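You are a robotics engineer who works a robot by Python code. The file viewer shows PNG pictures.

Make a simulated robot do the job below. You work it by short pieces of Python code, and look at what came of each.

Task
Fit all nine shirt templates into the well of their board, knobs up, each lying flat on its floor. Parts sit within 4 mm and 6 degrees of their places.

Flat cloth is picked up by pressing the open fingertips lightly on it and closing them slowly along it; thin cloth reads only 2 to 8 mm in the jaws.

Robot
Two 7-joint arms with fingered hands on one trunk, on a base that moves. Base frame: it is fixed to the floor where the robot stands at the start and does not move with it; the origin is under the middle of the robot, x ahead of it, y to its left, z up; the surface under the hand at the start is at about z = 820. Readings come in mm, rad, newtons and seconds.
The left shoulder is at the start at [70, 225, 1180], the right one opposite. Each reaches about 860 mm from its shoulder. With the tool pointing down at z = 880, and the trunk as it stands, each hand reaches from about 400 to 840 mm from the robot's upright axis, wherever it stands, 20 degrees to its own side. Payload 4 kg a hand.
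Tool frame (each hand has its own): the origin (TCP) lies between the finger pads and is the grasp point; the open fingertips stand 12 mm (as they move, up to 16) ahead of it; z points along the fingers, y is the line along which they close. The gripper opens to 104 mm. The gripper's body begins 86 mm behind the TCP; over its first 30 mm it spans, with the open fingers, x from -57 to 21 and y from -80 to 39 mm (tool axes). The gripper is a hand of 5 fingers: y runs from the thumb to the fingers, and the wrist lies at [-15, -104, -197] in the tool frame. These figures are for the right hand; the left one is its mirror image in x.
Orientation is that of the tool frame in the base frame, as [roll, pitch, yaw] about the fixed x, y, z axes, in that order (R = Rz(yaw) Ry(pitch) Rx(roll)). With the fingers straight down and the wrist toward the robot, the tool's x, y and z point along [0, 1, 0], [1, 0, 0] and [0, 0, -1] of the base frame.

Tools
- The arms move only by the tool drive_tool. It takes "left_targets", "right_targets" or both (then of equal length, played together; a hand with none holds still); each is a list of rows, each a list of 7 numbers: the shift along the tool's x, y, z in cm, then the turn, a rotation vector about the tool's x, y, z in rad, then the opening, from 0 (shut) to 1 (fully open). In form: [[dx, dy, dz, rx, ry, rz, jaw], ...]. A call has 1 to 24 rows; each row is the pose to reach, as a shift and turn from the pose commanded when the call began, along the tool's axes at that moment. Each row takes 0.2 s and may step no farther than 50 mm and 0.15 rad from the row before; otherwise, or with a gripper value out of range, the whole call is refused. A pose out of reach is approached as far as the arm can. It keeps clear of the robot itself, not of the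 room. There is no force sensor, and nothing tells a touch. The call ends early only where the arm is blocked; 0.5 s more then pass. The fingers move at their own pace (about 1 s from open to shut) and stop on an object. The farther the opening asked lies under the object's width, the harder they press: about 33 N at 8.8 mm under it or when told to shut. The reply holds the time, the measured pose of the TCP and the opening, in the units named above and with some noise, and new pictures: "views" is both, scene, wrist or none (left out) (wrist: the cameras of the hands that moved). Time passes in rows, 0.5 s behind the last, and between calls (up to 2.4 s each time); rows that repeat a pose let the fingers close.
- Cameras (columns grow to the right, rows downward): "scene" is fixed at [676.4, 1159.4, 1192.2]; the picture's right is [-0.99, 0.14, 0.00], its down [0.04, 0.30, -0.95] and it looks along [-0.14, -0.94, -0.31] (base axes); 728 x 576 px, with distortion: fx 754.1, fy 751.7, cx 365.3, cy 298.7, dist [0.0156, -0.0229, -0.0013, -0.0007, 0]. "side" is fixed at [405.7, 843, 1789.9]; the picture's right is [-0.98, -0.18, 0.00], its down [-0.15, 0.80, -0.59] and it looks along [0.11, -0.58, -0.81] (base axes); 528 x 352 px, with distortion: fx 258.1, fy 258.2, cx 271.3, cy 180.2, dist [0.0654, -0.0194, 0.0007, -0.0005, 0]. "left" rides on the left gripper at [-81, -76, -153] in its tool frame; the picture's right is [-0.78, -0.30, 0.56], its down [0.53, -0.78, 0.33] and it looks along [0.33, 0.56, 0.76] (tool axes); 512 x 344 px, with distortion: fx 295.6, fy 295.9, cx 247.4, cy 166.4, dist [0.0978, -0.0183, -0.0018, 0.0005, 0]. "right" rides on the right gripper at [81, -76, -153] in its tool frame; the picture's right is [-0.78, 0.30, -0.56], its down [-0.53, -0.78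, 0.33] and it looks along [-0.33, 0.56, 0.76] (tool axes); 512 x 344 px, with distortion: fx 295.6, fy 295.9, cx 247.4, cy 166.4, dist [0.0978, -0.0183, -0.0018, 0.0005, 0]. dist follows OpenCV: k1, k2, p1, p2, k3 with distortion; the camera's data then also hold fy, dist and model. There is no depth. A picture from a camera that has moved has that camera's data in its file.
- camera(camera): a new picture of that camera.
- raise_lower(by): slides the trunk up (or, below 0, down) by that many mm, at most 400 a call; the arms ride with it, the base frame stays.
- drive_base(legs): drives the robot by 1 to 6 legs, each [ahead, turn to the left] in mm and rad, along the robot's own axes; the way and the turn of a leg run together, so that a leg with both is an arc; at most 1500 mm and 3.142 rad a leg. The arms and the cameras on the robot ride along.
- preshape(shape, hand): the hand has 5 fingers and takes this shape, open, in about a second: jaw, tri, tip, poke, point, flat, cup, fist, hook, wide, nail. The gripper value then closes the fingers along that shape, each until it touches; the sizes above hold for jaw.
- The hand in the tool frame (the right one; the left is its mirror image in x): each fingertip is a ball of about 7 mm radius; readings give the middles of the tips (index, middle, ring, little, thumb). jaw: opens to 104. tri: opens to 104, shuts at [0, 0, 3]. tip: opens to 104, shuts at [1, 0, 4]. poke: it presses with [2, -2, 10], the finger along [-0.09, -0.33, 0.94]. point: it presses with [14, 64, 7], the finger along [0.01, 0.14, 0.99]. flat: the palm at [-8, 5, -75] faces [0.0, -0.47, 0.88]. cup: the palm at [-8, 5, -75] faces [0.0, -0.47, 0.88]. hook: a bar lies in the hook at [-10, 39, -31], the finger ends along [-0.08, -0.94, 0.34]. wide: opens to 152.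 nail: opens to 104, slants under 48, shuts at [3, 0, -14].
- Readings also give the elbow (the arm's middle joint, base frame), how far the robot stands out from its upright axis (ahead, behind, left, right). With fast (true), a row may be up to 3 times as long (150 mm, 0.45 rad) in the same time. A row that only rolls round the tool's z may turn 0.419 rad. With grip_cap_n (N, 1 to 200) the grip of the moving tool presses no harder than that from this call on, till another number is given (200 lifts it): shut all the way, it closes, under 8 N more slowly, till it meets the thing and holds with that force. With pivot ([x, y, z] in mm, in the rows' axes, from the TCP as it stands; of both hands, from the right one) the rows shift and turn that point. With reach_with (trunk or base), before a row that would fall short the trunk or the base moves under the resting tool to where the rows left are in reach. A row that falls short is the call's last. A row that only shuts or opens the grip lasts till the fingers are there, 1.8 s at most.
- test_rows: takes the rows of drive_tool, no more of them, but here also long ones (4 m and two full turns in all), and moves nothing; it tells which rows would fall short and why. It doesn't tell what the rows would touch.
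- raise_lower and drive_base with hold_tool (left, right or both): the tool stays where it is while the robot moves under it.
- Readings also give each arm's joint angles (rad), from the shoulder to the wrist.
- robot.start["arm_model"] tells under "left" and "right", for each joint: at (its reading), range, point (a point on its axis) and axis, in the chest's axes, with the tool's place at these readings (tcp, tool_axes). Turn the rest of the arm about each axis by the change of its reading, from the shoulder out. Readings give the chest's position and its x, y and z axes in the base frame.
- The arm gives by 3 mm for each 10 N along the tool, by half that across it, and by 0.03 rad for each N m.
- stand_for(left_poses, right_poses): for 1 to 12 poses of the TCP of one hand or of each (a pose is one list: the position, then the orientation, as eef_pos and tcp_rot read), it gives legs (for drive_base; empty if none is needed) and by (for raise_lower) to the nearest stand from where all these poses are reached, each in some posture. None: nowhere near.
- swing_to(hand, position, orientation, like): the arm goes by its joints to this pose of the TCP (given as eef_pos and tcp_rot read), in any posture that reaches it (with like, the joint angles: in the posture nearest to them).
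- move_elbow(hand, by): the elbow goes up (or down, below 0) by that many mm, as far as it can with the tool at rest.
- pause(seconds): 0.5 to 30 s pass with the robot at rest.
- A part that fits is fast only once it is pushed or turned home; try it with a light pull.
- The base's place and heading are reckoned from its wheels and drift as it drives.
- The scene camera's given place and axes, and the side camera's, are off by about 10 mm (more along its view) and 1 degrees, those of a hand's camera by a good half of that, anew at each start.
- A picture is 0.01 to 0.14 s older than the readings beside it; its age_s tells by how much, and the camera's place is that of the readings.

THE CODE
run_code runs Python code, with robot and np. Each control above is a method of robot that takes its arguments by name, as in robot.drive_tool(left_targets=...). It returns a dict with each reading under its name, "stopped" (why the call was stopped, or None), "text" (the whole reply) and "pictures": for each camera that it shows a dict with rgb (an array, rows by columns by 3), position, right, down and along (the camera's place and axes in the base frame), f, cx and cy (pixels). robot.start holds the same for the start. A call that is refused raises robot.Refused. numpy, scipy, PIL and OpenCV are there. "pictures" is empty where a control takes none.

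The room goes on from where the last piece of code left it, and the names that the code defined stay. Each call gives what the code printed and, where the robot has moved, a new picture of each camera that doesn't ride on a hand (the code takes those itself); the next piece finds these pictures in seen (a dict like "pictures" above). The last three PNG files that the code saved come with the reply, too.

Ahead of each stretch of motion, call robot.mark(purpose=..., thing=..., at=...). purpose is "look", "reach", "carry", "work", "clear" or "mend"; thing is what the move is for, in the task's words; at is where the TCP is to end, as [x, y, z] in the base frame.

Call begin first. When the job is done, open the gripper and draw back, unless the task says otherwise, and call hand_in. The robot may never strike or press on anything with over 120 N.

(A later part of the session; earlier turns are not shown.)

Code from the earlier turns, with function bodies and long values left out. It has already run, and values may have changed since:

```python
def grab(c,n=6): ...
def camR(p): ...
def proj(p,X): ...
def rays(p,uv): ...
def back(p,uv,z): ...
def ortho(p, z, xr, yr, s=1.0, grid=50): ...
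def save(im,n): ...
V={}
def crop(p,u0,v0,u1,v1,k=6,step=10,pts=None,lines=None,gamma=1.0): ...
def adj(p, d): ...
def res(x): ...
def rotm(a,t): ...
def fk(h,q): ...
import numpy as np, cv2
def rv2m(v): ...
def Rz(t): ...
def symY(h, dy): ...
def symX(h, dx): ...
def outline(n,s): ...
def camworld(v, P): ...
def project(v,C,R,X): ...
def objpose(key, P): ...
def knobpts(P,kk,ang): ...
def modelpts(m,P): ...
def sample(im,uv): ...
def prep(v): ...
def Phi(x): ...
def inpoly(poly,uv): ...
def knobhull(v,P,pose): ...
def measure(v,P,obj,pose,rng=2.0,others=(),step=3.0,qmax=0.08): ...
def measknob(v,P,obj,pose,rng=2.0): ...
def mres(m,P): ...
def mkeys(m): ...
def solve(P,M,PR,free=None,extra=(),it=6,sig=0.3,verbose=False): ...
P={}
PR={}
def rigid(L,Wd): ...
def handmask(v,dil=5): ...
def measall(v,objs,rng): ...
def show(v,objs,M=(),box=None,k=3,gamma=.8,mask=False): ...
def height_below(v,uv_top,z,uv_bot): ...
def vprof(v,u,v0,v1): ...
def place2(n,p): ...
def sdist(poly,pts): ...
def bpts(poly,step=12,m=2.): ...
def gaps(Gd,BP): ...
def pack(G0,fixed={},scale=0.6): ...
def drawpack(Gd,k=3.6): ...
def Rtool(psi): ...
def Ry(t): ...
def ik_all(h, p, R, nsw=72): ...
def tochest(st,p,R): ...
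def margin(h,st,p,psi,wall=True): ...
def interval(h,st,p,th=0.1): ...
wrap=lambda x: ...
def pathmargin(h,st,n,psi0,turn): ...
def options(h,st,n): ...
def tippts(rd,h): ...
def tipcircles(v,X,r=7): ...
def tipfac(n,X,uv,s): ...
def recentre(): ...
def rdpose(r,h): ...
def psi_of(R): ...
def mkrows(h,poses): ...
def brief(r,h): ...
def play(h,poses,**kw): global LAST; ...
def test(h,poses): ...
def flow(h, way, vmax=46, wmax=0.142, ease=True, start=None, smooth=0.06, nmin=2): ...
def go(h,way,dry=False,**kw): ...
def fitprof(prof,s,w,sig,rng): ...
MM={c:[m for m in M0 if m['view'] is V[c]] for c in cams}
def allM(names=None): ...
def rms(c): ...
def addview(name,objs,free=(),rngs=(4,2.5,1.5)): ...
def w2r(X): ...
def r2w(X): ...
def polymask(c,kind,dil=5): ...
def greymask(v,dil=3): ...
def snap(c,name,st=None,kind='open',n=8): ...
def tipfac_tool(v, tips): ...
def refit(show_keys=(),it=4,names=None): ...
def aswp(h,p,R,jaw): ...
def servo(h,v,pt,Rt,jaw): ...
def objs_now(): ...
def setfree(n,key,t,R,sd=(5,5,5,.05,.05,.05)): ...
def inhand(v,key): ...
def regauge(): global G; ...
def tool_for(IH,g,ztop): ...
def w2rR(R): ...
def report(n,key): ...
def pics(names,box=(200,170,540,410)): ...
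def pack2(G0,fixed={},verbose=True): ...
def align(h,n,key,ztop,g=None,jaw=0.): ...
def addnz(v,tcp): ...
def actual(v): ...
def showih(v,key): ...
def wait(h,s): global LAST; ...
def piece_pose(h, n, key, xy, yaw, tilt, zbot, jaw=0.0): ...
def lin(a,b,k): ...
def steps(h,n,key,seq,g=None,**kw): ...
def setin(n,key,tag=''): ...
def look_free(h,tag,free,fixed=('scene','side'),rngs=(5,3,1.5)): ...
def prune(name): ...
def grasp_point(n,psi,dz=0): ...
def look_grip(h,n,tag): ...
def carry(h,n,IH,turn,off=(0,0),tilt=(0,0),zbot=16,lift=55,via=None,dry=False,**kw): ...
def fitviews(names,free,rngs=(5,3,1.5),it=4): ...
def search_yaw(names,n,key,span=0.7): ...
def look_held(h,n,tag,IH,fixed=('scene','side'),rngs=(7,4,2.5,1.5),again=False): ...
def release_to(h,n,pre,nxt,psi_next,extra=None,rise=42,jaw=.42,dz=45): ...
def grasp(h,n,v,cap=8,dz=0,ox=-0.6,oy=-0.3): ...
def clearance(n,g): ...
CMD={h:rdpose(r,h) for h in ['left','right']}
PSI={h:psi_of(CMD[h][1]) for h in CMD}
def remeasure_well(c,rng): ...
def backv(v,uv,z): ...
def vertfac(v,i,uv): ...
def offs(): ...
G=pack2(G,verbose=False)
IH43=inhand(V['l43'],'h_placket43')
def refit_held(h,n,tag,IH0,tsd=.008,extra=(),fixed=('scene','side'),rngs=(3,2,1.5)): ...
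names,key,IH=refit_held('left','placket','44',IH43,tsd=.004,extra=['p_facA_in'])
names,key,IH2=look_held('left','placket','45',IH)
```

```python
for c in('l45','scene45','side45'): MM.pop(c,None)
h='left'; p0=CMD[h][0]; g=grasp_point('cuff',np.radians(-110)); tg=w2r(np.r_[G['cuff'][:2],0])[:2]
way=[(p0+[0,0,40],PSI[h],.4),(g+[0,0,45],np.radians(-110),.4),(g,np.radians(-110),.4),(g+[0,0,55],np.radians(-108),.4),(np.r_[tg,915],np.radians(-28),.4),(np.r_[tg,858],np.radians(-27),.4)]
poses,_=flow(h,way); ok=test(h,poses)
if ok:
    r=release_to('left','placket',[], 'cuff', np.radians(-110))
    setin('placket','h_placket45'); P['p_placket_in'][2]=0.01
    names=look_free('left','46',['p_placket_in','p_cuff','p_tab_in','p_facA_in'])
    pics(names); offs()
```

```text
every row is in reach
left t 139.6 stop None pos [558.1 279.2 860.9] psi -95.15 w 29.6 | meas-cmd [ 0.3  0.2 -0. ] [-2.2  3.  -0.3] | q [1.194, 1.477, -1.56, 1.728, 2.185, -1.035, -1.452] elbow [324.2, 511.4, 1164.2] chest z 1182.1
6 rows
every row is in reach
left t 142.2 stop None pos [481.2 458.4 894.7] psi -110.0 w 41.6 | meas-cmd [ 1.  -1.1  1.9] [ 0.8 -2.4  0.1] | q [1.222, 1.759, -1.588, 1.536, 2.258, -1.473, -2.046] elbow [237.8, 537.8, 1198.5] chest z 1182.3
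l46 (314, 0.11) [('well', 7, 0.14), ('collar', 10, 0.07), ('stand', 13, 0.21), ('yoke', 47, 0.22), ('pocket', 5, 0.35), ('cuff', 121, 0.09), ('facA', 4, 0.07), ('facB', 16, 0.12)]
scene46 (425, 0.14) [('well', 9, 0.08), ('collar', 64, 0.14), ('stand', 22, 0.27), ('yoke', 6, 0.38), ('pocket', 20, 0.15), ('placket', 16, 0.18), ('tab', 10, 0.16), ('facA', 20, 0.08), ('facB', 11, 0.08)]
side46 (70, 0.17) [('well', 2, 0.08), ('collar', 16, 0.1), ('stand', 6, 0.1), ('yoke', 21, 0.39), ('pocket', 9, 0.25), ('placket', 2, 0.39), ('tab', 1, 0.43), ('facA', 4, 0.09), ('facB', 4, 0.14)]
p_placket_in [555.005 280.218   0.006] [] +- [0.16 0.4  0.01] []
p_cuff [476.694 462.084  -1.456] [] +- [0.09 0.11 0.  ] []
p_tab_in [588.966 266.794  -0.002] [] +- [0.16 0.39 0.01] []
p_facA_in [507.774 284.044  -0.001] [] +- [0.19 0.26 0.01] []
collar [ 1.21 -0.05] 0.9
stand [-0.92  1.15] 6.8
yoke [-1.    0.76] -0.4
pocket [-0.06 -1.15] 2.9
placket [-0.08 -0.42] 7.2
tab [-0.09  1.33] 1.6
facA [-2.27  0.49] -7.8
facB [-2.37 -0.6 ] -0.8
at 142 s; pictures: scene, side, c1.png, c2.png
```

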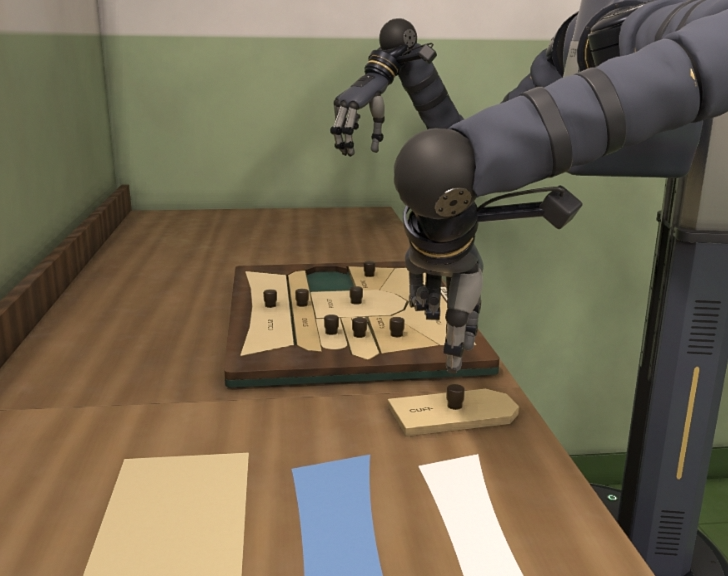

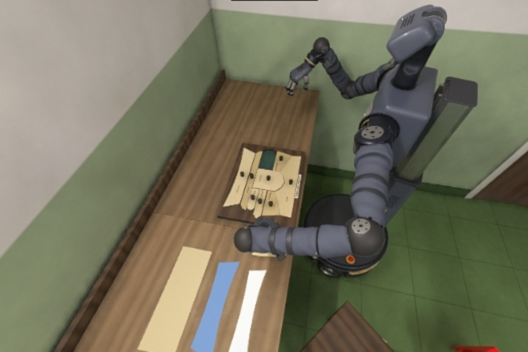

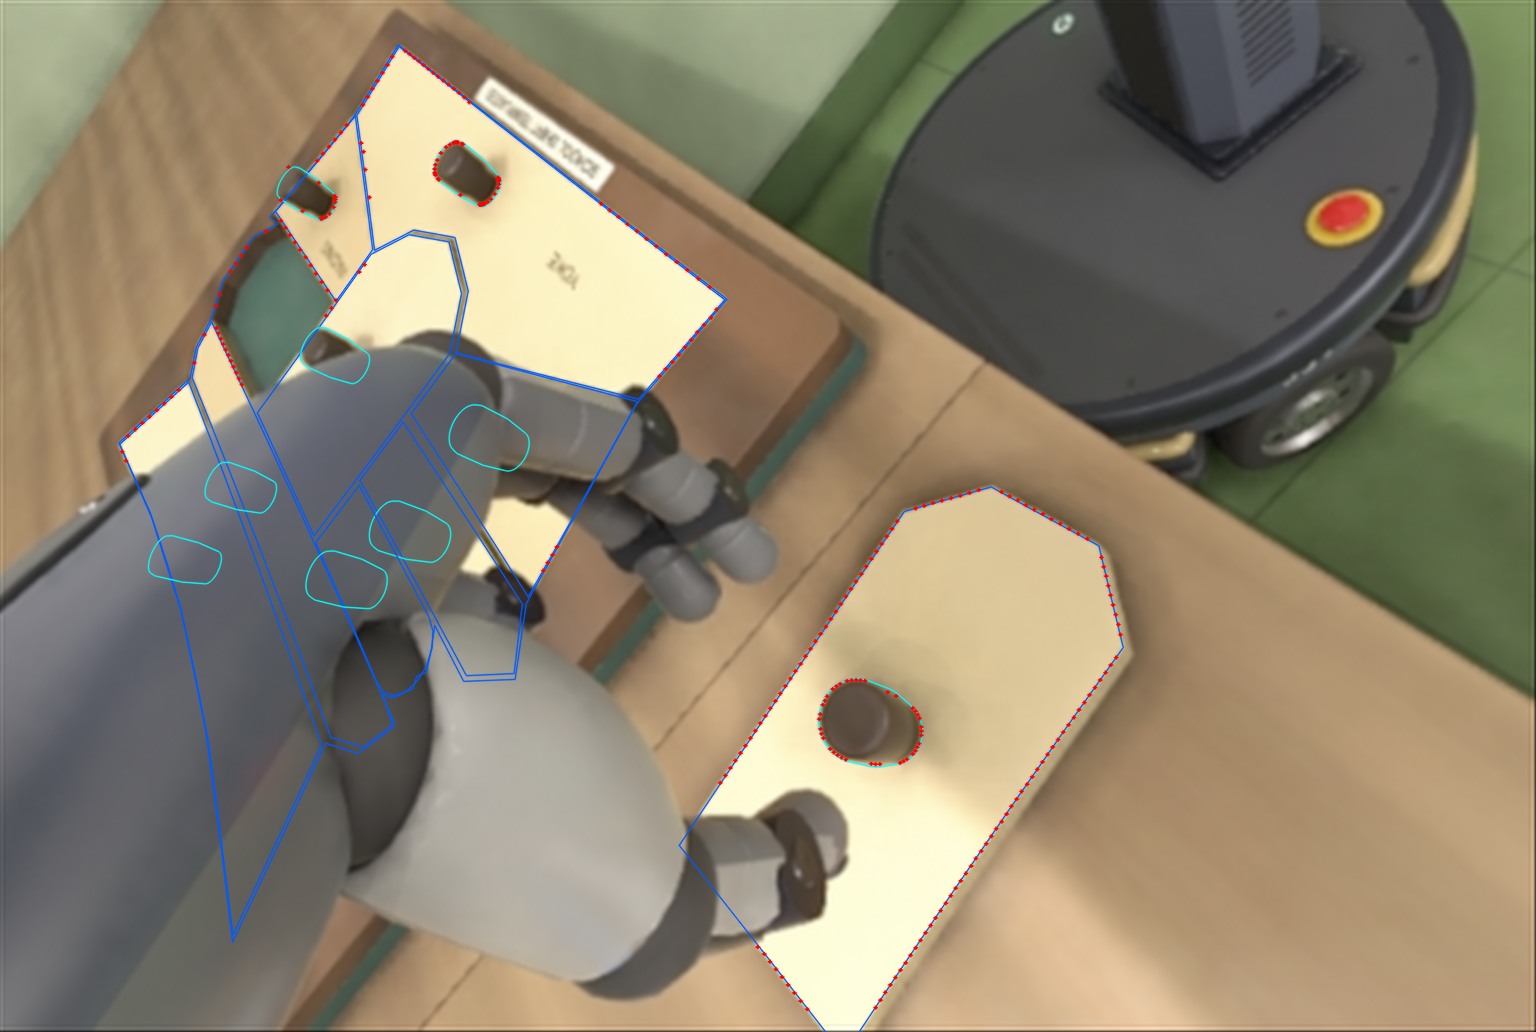

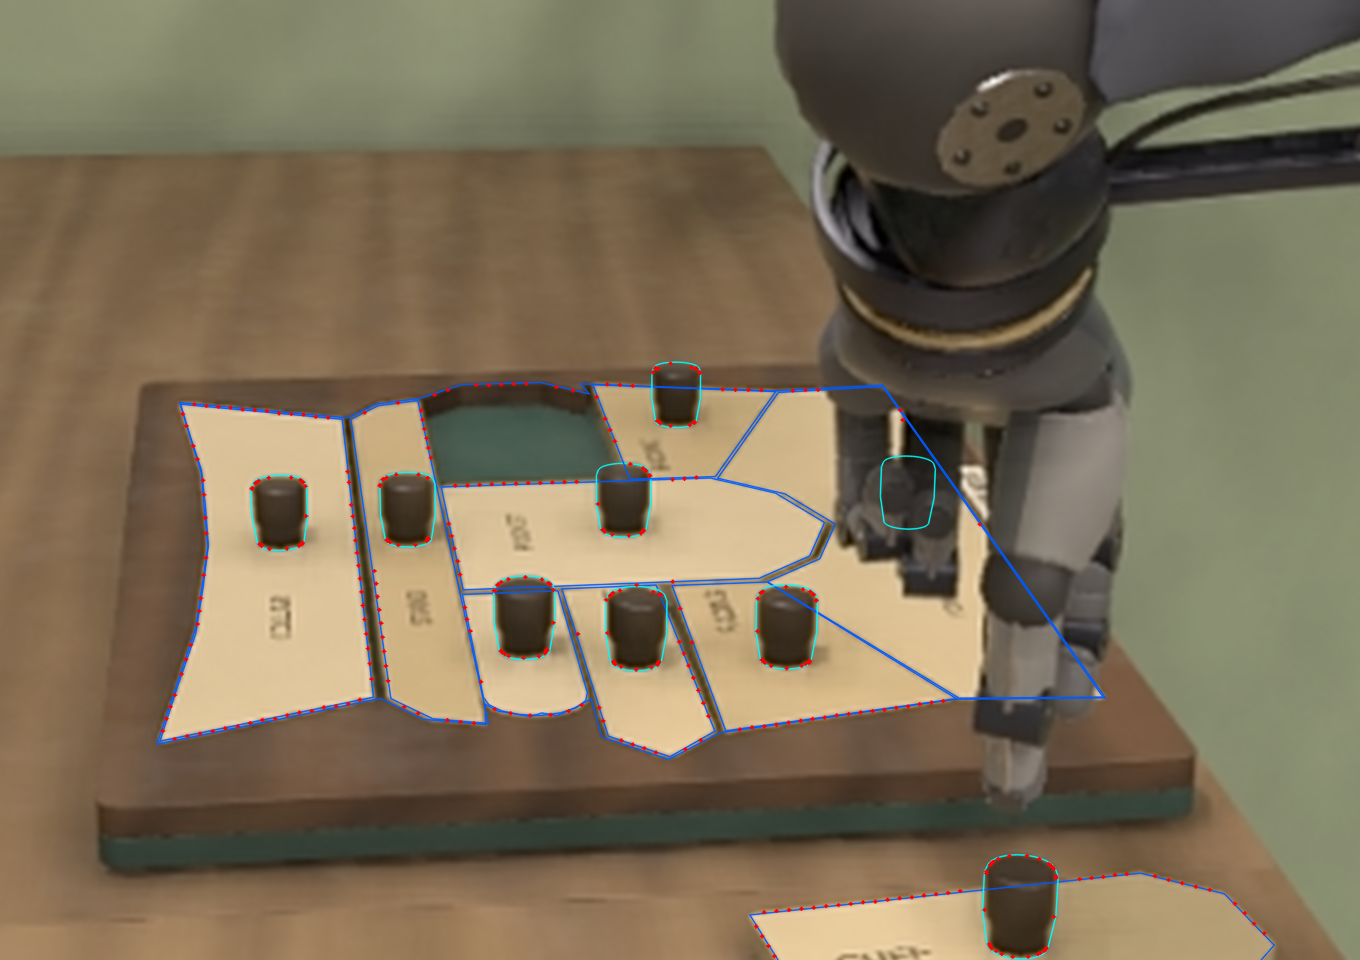

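```python
prune('scene46'); prune('side46')
sd=refit(['p_cuff','s_cuff','p_placket_in','p_pocket_in'],it=3)
G=pack2(G,verbose=False); offs()
for o in [(0,0),(-0.5,0),(-1,0.2),(-1,1.0)]: print(o,clearance('cuff',G['cuff']+[*o,0]))
r=grasp('left','cuff',V['l46'],cap=8,ox=0.,oy=-0.3)
IH=look_grip('left','cuff','47')
```

```text
p_cuff [476.717 461.972  -1.456] +- [0.61 0.64 0.  ]
s_cuff [-65.971  15.509 -48.609  33.033  63.932  -0.085] +- [0.14 0.24 0.25 0.06 0.13 0.1 ]
p_placket_in [555.101 280.26    0.005] +- [0.49 0.71 0.01]
p_pocket_in [543.545 154.361   0.001] +- [0.4  0.58 0.  ]
collar [ 1.21 -0.07] 1.0
stand [-0.96  1.17] 6.6
yoke [-0.99  0.76] -0.4
pocket [-0.05 -1.16] 3.2
placket [-0.08 -0.44] 7.1
tab [-0.03  1.45] 0.4
facA [-2.22  0.49] -8.1
facB [-2.36 -0.62] -0.7
(0, 0) {'well': 1.3, 'stand': 1.51, 'pocket': 0.94, 'facB': 4.42}
(-0.5, 0) {'well': 0.95, 'stand': 2.01, 'pocket': 0.94, 'facB': 3.92}
(-1, 0.2) {'well': 0.73, 'stand': 2.51, 'pocket': 0.74, 'facB': 3.42}
(-1, 1.0) {'well': 1.29, 'stand': 2.51, 'pocket': -0.06, 'facB': 3.42}
shift [ -0.3   1.8 -45.8]
every row is in reach
left t 144.9 stop None pos [480.3 461.1 847.3] psi -110.0 w 11.8 | meas-cmd [ 0.4 -0.2  0.3] [ 2.2 -3.6  0.1] | q [1.171, 1.705, -1.674, 1.478, 2.292, -1.374, -2.138] elbow [255.2, 534.8, 1188.8] chest z 1182.1
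[[-8.3, 13.2, 4.5], [8.3, 14.8, 4.2], [25.0, -7.1, -58.3], [35.6, -8.0, -63.4], [0.0, -13.4, 3.3]]
l47 (329, 0.16) [('well', 8, 0.17), ('collar', 16, 0.09), ('stand', 15, 0.24), ('yoke', 33, 0.15), ('pocket', 12, 0.26), ('cuff', 108, 0.09), ('facA', 2, 0.18), ('facB', 16, 0.09)]
h_cuff47 [476.412 461.785 829.788] [    0.9    -2.2 -1439.5] +- [0.2  0.38 0.32] [3.2 3.1 2.2]
moved [-0.305 -0.187] z -0.0733803122803387 yaw 0.016356505138851674
l47 in hand [ 0.49  1.04 17.13] tilt [-0.3 -0.6] yaw 473.2 | tool-cmd [ 0.3  -0.6  -0.64] [ 2.7 -4.1 -0.4]
at 145 s; pictures: scene, side, c1.png
```

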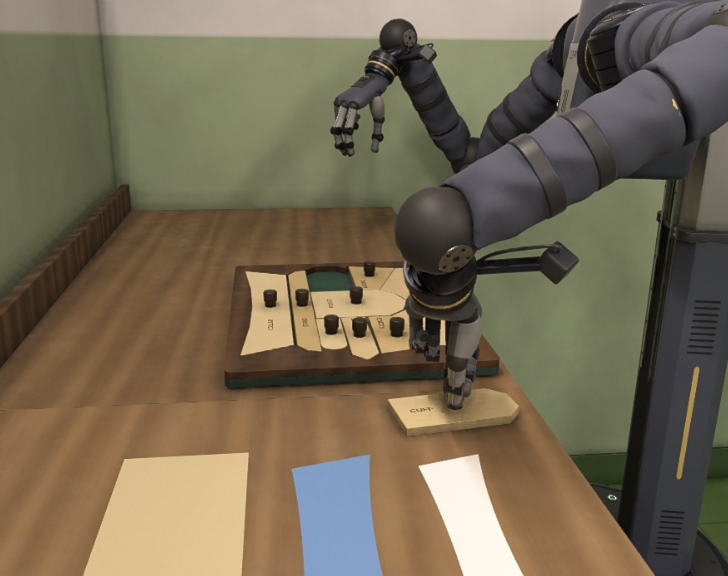

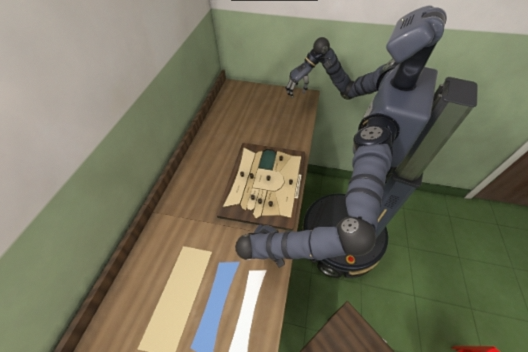

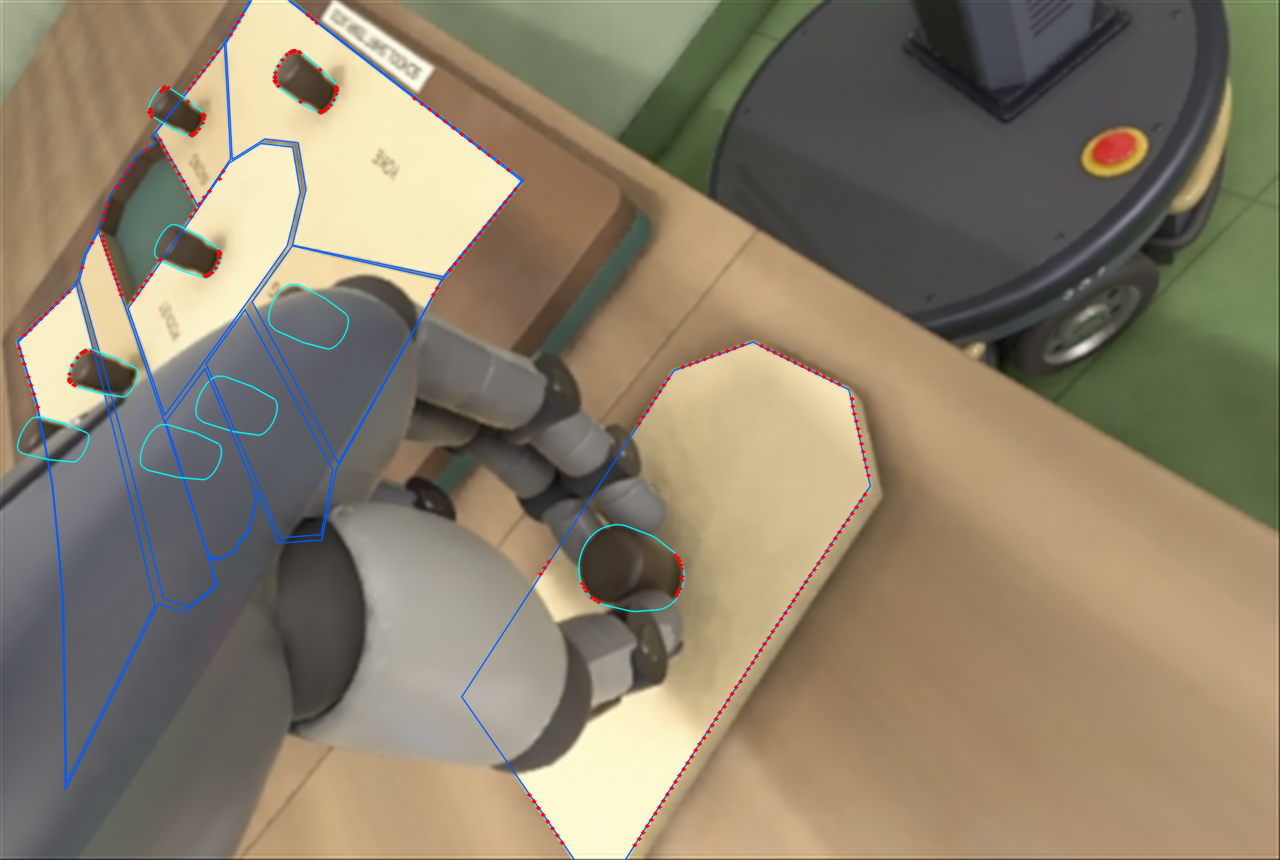

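```python
IH47=IH
r=carry('left','cuff',IH,np.radians(83),off=(-1.3,-2.5),tilt=(-0.055,0),zbot=17,lift=60)
names,key,IH=look_held('left','cuff','48',IH)
print(clearance('cuff',P[key][[0,1,5]]))
```

```text
16 rows
every row is in reach
left t 148.4 stop None pos [571.1  29.8 874.9] psi -27.61 w 11.2 | meas-cmd [ 1.4 -0.3 -0.6] [7.3 1.9 0.9] | q [1.147, 0.944, -1.508, 2.182, 0.611, -1.136, 1.196] elbow [442.8, 410.2, 1103.5] chest z 1188.8
yaw search -0.028
l48 (263, 0.12) [('well', 1, 0.66), ('collar', 15, 0.09), ('stand', 8, 0.15), ('yoke', 2, 1.0), ('pocket', 1, 0.37), ('cuff', 90, 0.14), ('facB', 109, 0.1)]
scene48 (377, 0.16) [('collar', 65, 0.15), ('stand', 16, 0.29), ('yoke', 32, 0.09), ('pocket', 14, 0.18), ('cuff', 23, 0.38), ('placket', 16, 0.19), ('tab', 9, 0.16), ('facA', 20, 0.09), ('facB', 6, 0.1)]
side48 (34, 0.12) [('collar', 16, 0.09), ('yoke', 7, 0.18), ('pocket', 2, 0.4), ('cuff', 1, 0.44), ('placket', 3, 0.34), ('tab', 1, 0.47), ('facA', 4, 0.08)]
h_cuff48 [571.341  32.18  856.803] [-27.8  19.2  16.4] +- [0.09 0.08 0.14] [2.8 4.  2.1]
off target [-0.14 -2.37] yaw mrad 18.9 bottom over floor 12.52 17.05
l48 in hand [ 1.08  0.5  17.87] tilt [ 9.1 26.8] yaw 491.1 | tool-cmd [ 1.35 -0.73 -1.29] [ 6.3 -0.8  1.6]
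{'well': -1.27, 'stand': 1.48, 'pocket': 2.83, 'facB': 3.09}
at 148 s; pictures: scene, side, c1.png, c2.png
```

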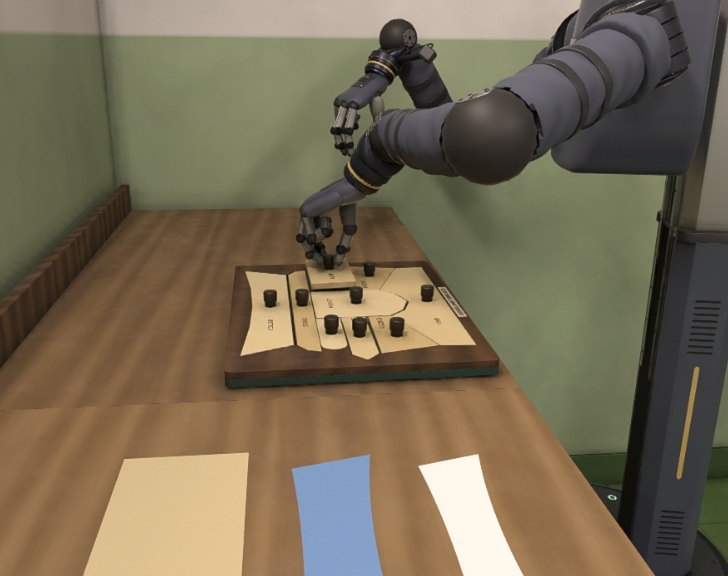

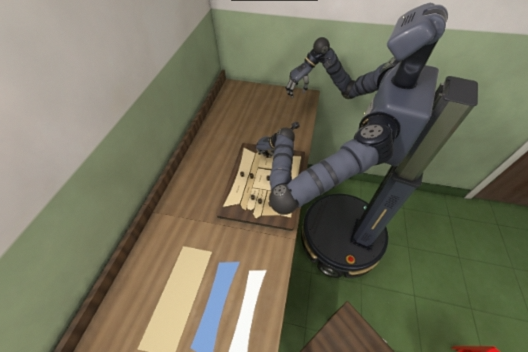

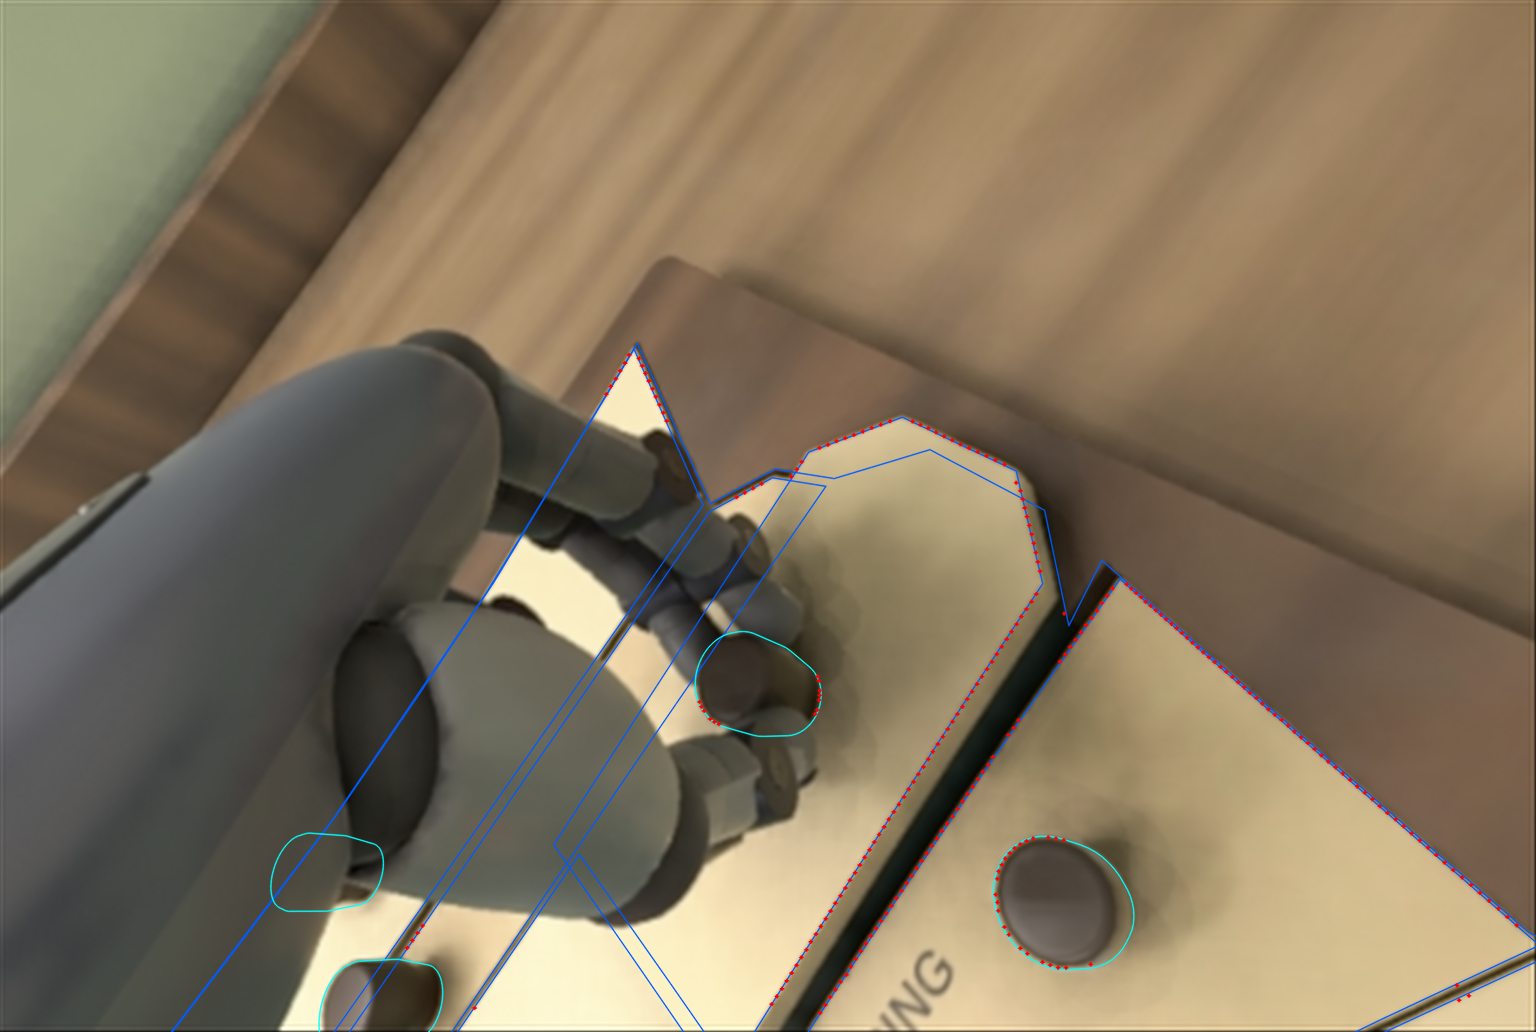

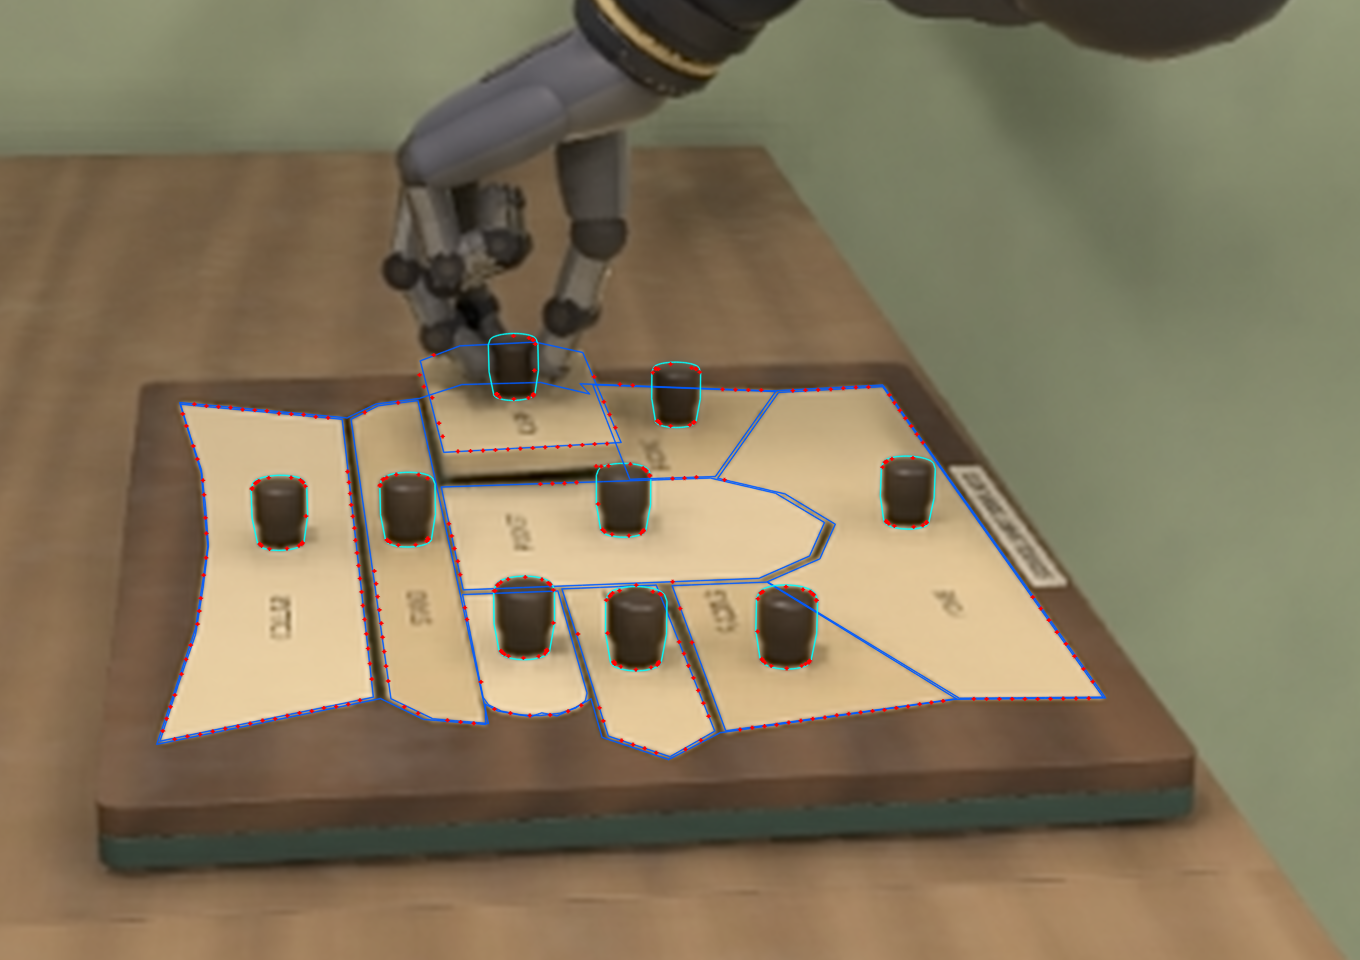

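```python
steps('left','cuff','h_cuff48',[((-1.0,-2.0,0.004),(-0.048,0.008),12.5,2),((-1.0,-1.8,0.004),(-0.052,0.004),9.3,1),((-0.8,1.6,0.003),(-0.050,0.002),8.8,2)])
for c in('l48','scene48','side48'): MM.pop(c,None)
names,key,IH=look_held('left','cuff','49',IH)
print(clearance('cuff',P[key][[0,1,5]]))
```

```text
every row is in reach
left t 149.7 stop None pos [569.1  34.3 867.4] psi -28.29 w 11.3 | meas-cmd [ 0.3 -0.3 -1.9] [-1.9  2.6  3.8] | q [1.114, 0.979, -1.51, 2.19, 0.564, -1.073, 1.199] elbow [435.5, 418.2, 1097.8] chest z 1188.8
yaw search 0.008
l49 (245, 0.13) [('collar', 16, 0.14), ('stand', 11, 0.18), ('yoke', 3, 0.12), ('pocket', 2, 0.51), ('cuff', 84, 0.12), ('facB', 95, 0.11)]
scene49 (361, 0.17) [('collar', 64, 0.15), ('stand', 16, 0.29), ('yoke', 33, 0.16), ('pocket', 11, 0.41), ('cuff', 8, 0.76), ('placket', 16, 0.18), ('tab', 10, 0.16), ('facA', 19, 0.09), ('facB', 7, 0.11)]
side49 (29, 0.1) [('collar', 16, 0.09), ('yoke', 6, 0.07), ('pocket', 1, 0.11), ('placket', 2, 0.17), ('tab', 1, 0.47), ('facA', 3, 0.04)]
h_cuff49 [570.516  35.678 849.838] [-65.  -14.5  -1.7] +- [0.11 0.08 0.2 ] [5.5 5.7 2.9]
off target [-0.97  1.12] yaw mrad 0.8 bottom over floor 3.33 12.47
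l49 in hand [ 1.17  0.63 18.09] tilt [11.6  6.1] yaw 486.9 | tool-cmd [ 1.08 -1.12 -1.87] [-1.2  2.2  2.8]
{'well': 1.41, 'stand': 2.53, 'pocket': -0.15, 'facB': 3.4}
at 150 s; pictures: scene, side, c1.png, c2.png
```

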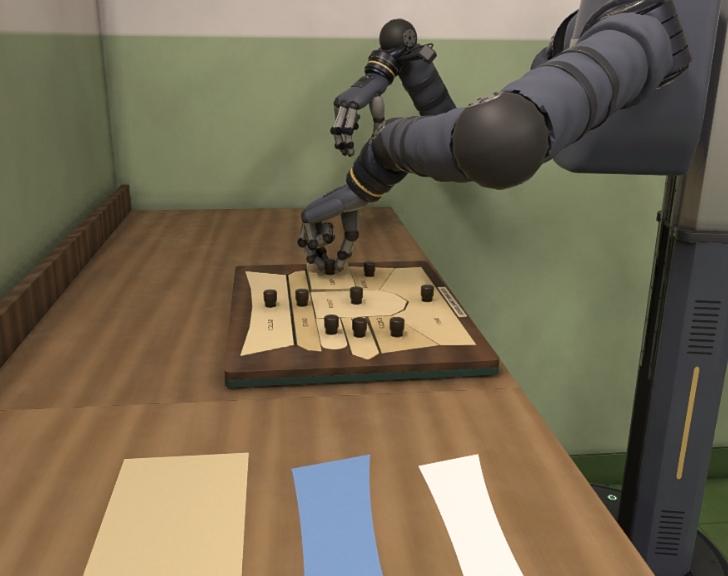

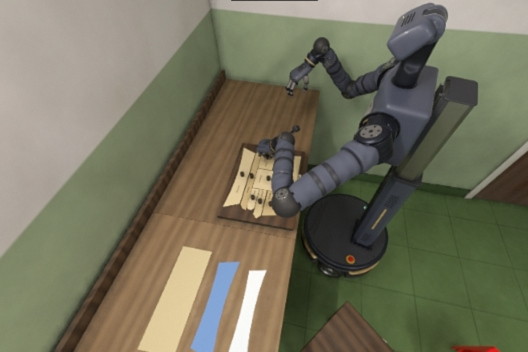

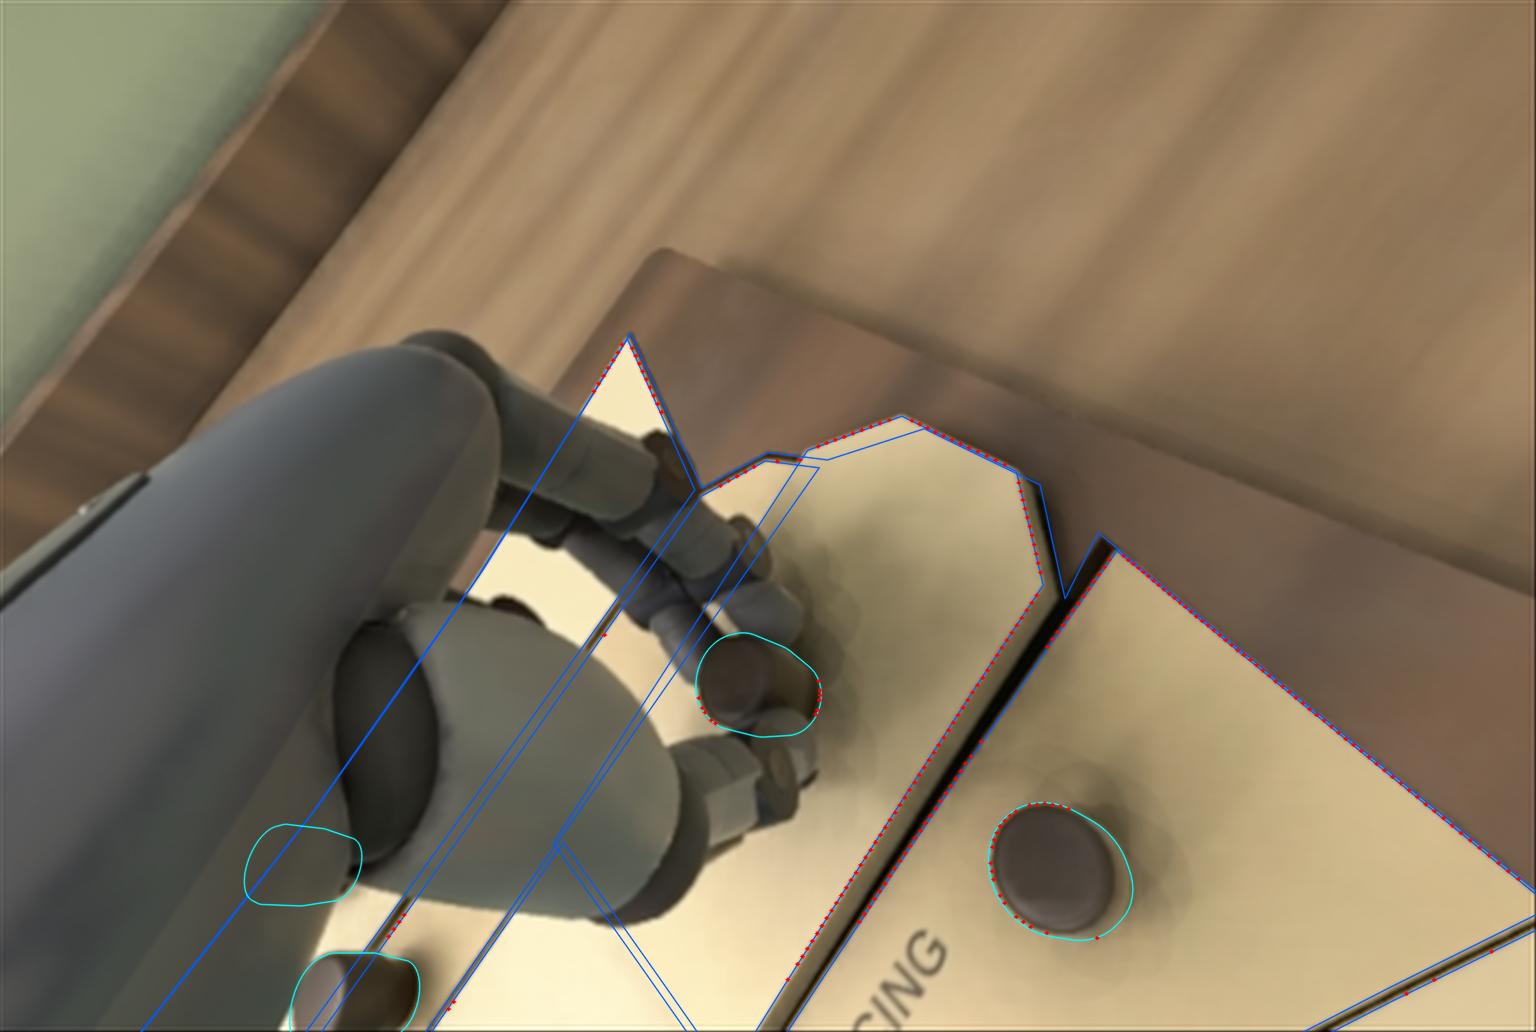

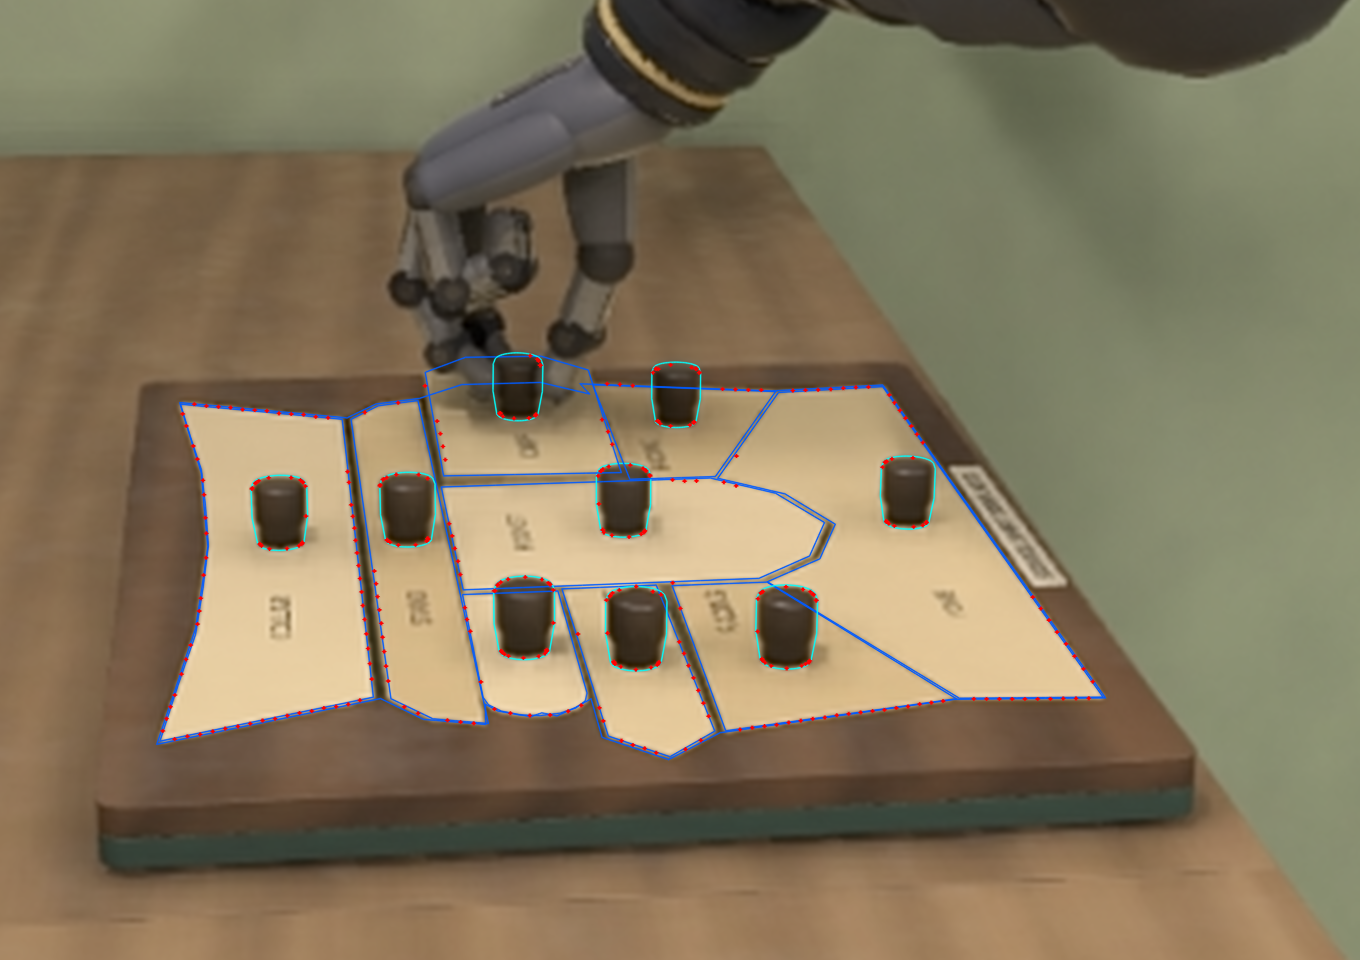

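```python
steps('left','cuff','h_cuff49',[((-0.5,1.3,0.002),(-0.030,-0.010),4.0,2),((-0.4,0.9,0.0),(-0.007,-0.007),-0.7,2)])
for c in('l49','scene49','side49'): MM.pop(c,None)
names,key,IH=look_held('left','cuff','50',IH)
print(clearance('cuff',P[key][[0,1,5]]))
save(crop(V['scene50'],285,245,405,305,10,0,gamma=.8),'c3.png')
```

```text
every row is in reach
left t 150.8 stop None pos [570.3  32.8 861.1] psi -28.51 w 11.3 | meas-cmd [ 0.8 -0.4  0.4] [-0.4 -1.7  2.4] | q [1.122, 0.932, -1.524, 2.166, 0.565, -1.136, 1.182] elbow [445.8, 405.4, 1098.0] chest z 1188.8
yaw search -0.088
l50 (267, 0.13) [('collar', 19, 0.09), ('stand', 12, 0.13), ('yoke', 11, 0.31), ('cuff', 55, 0.54), ('facB', 139, 0.1)]
scene50 (354, 0.16) [('collar', 64, 0.15), ('stand', 16, 0.29), ('yoke', 32, 0.09), ('pocket', 10, 0.55), ('cuff', 3, 0.19), ('placket', 16, 0.18), ('tab', 9, 0.15), ('facA', 20, 0.09), ('facB', 7, 0.12)]
side50 (32, 0.1) [('collar', 16, 0.09), ('stand', 1, 0.63), ('yoke', 6, 0.03), ('pocket', 2, 0.84), ('placket', 2, 0.16), ('tab', 1, 0.47), ('facA', 4, 0.19)]
h_cuff50 [572.339  35.17  843.128] [ 12.6 -11.2 -41.2] +- [0.14 0.08 0.29] [6.6 7.  3.5]
off target [0.86 0.62] yaw mrad -38.7 bottom over floor 0.22 2.44
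l50 in hand [ 1.58  1.23 16.58] tilt [27.2 16.5] yaw 448.1 | tool-cmd [ 1.51 -1.42 -1.51] [-0.3 -4.1  3.1]
{'well': 1.29, 'stand': -1.79, 'pocket': -0.9, 'facB': 3.44}
at 151 s; pictures: scene, side, c1.png, c2.png, c3.png
```

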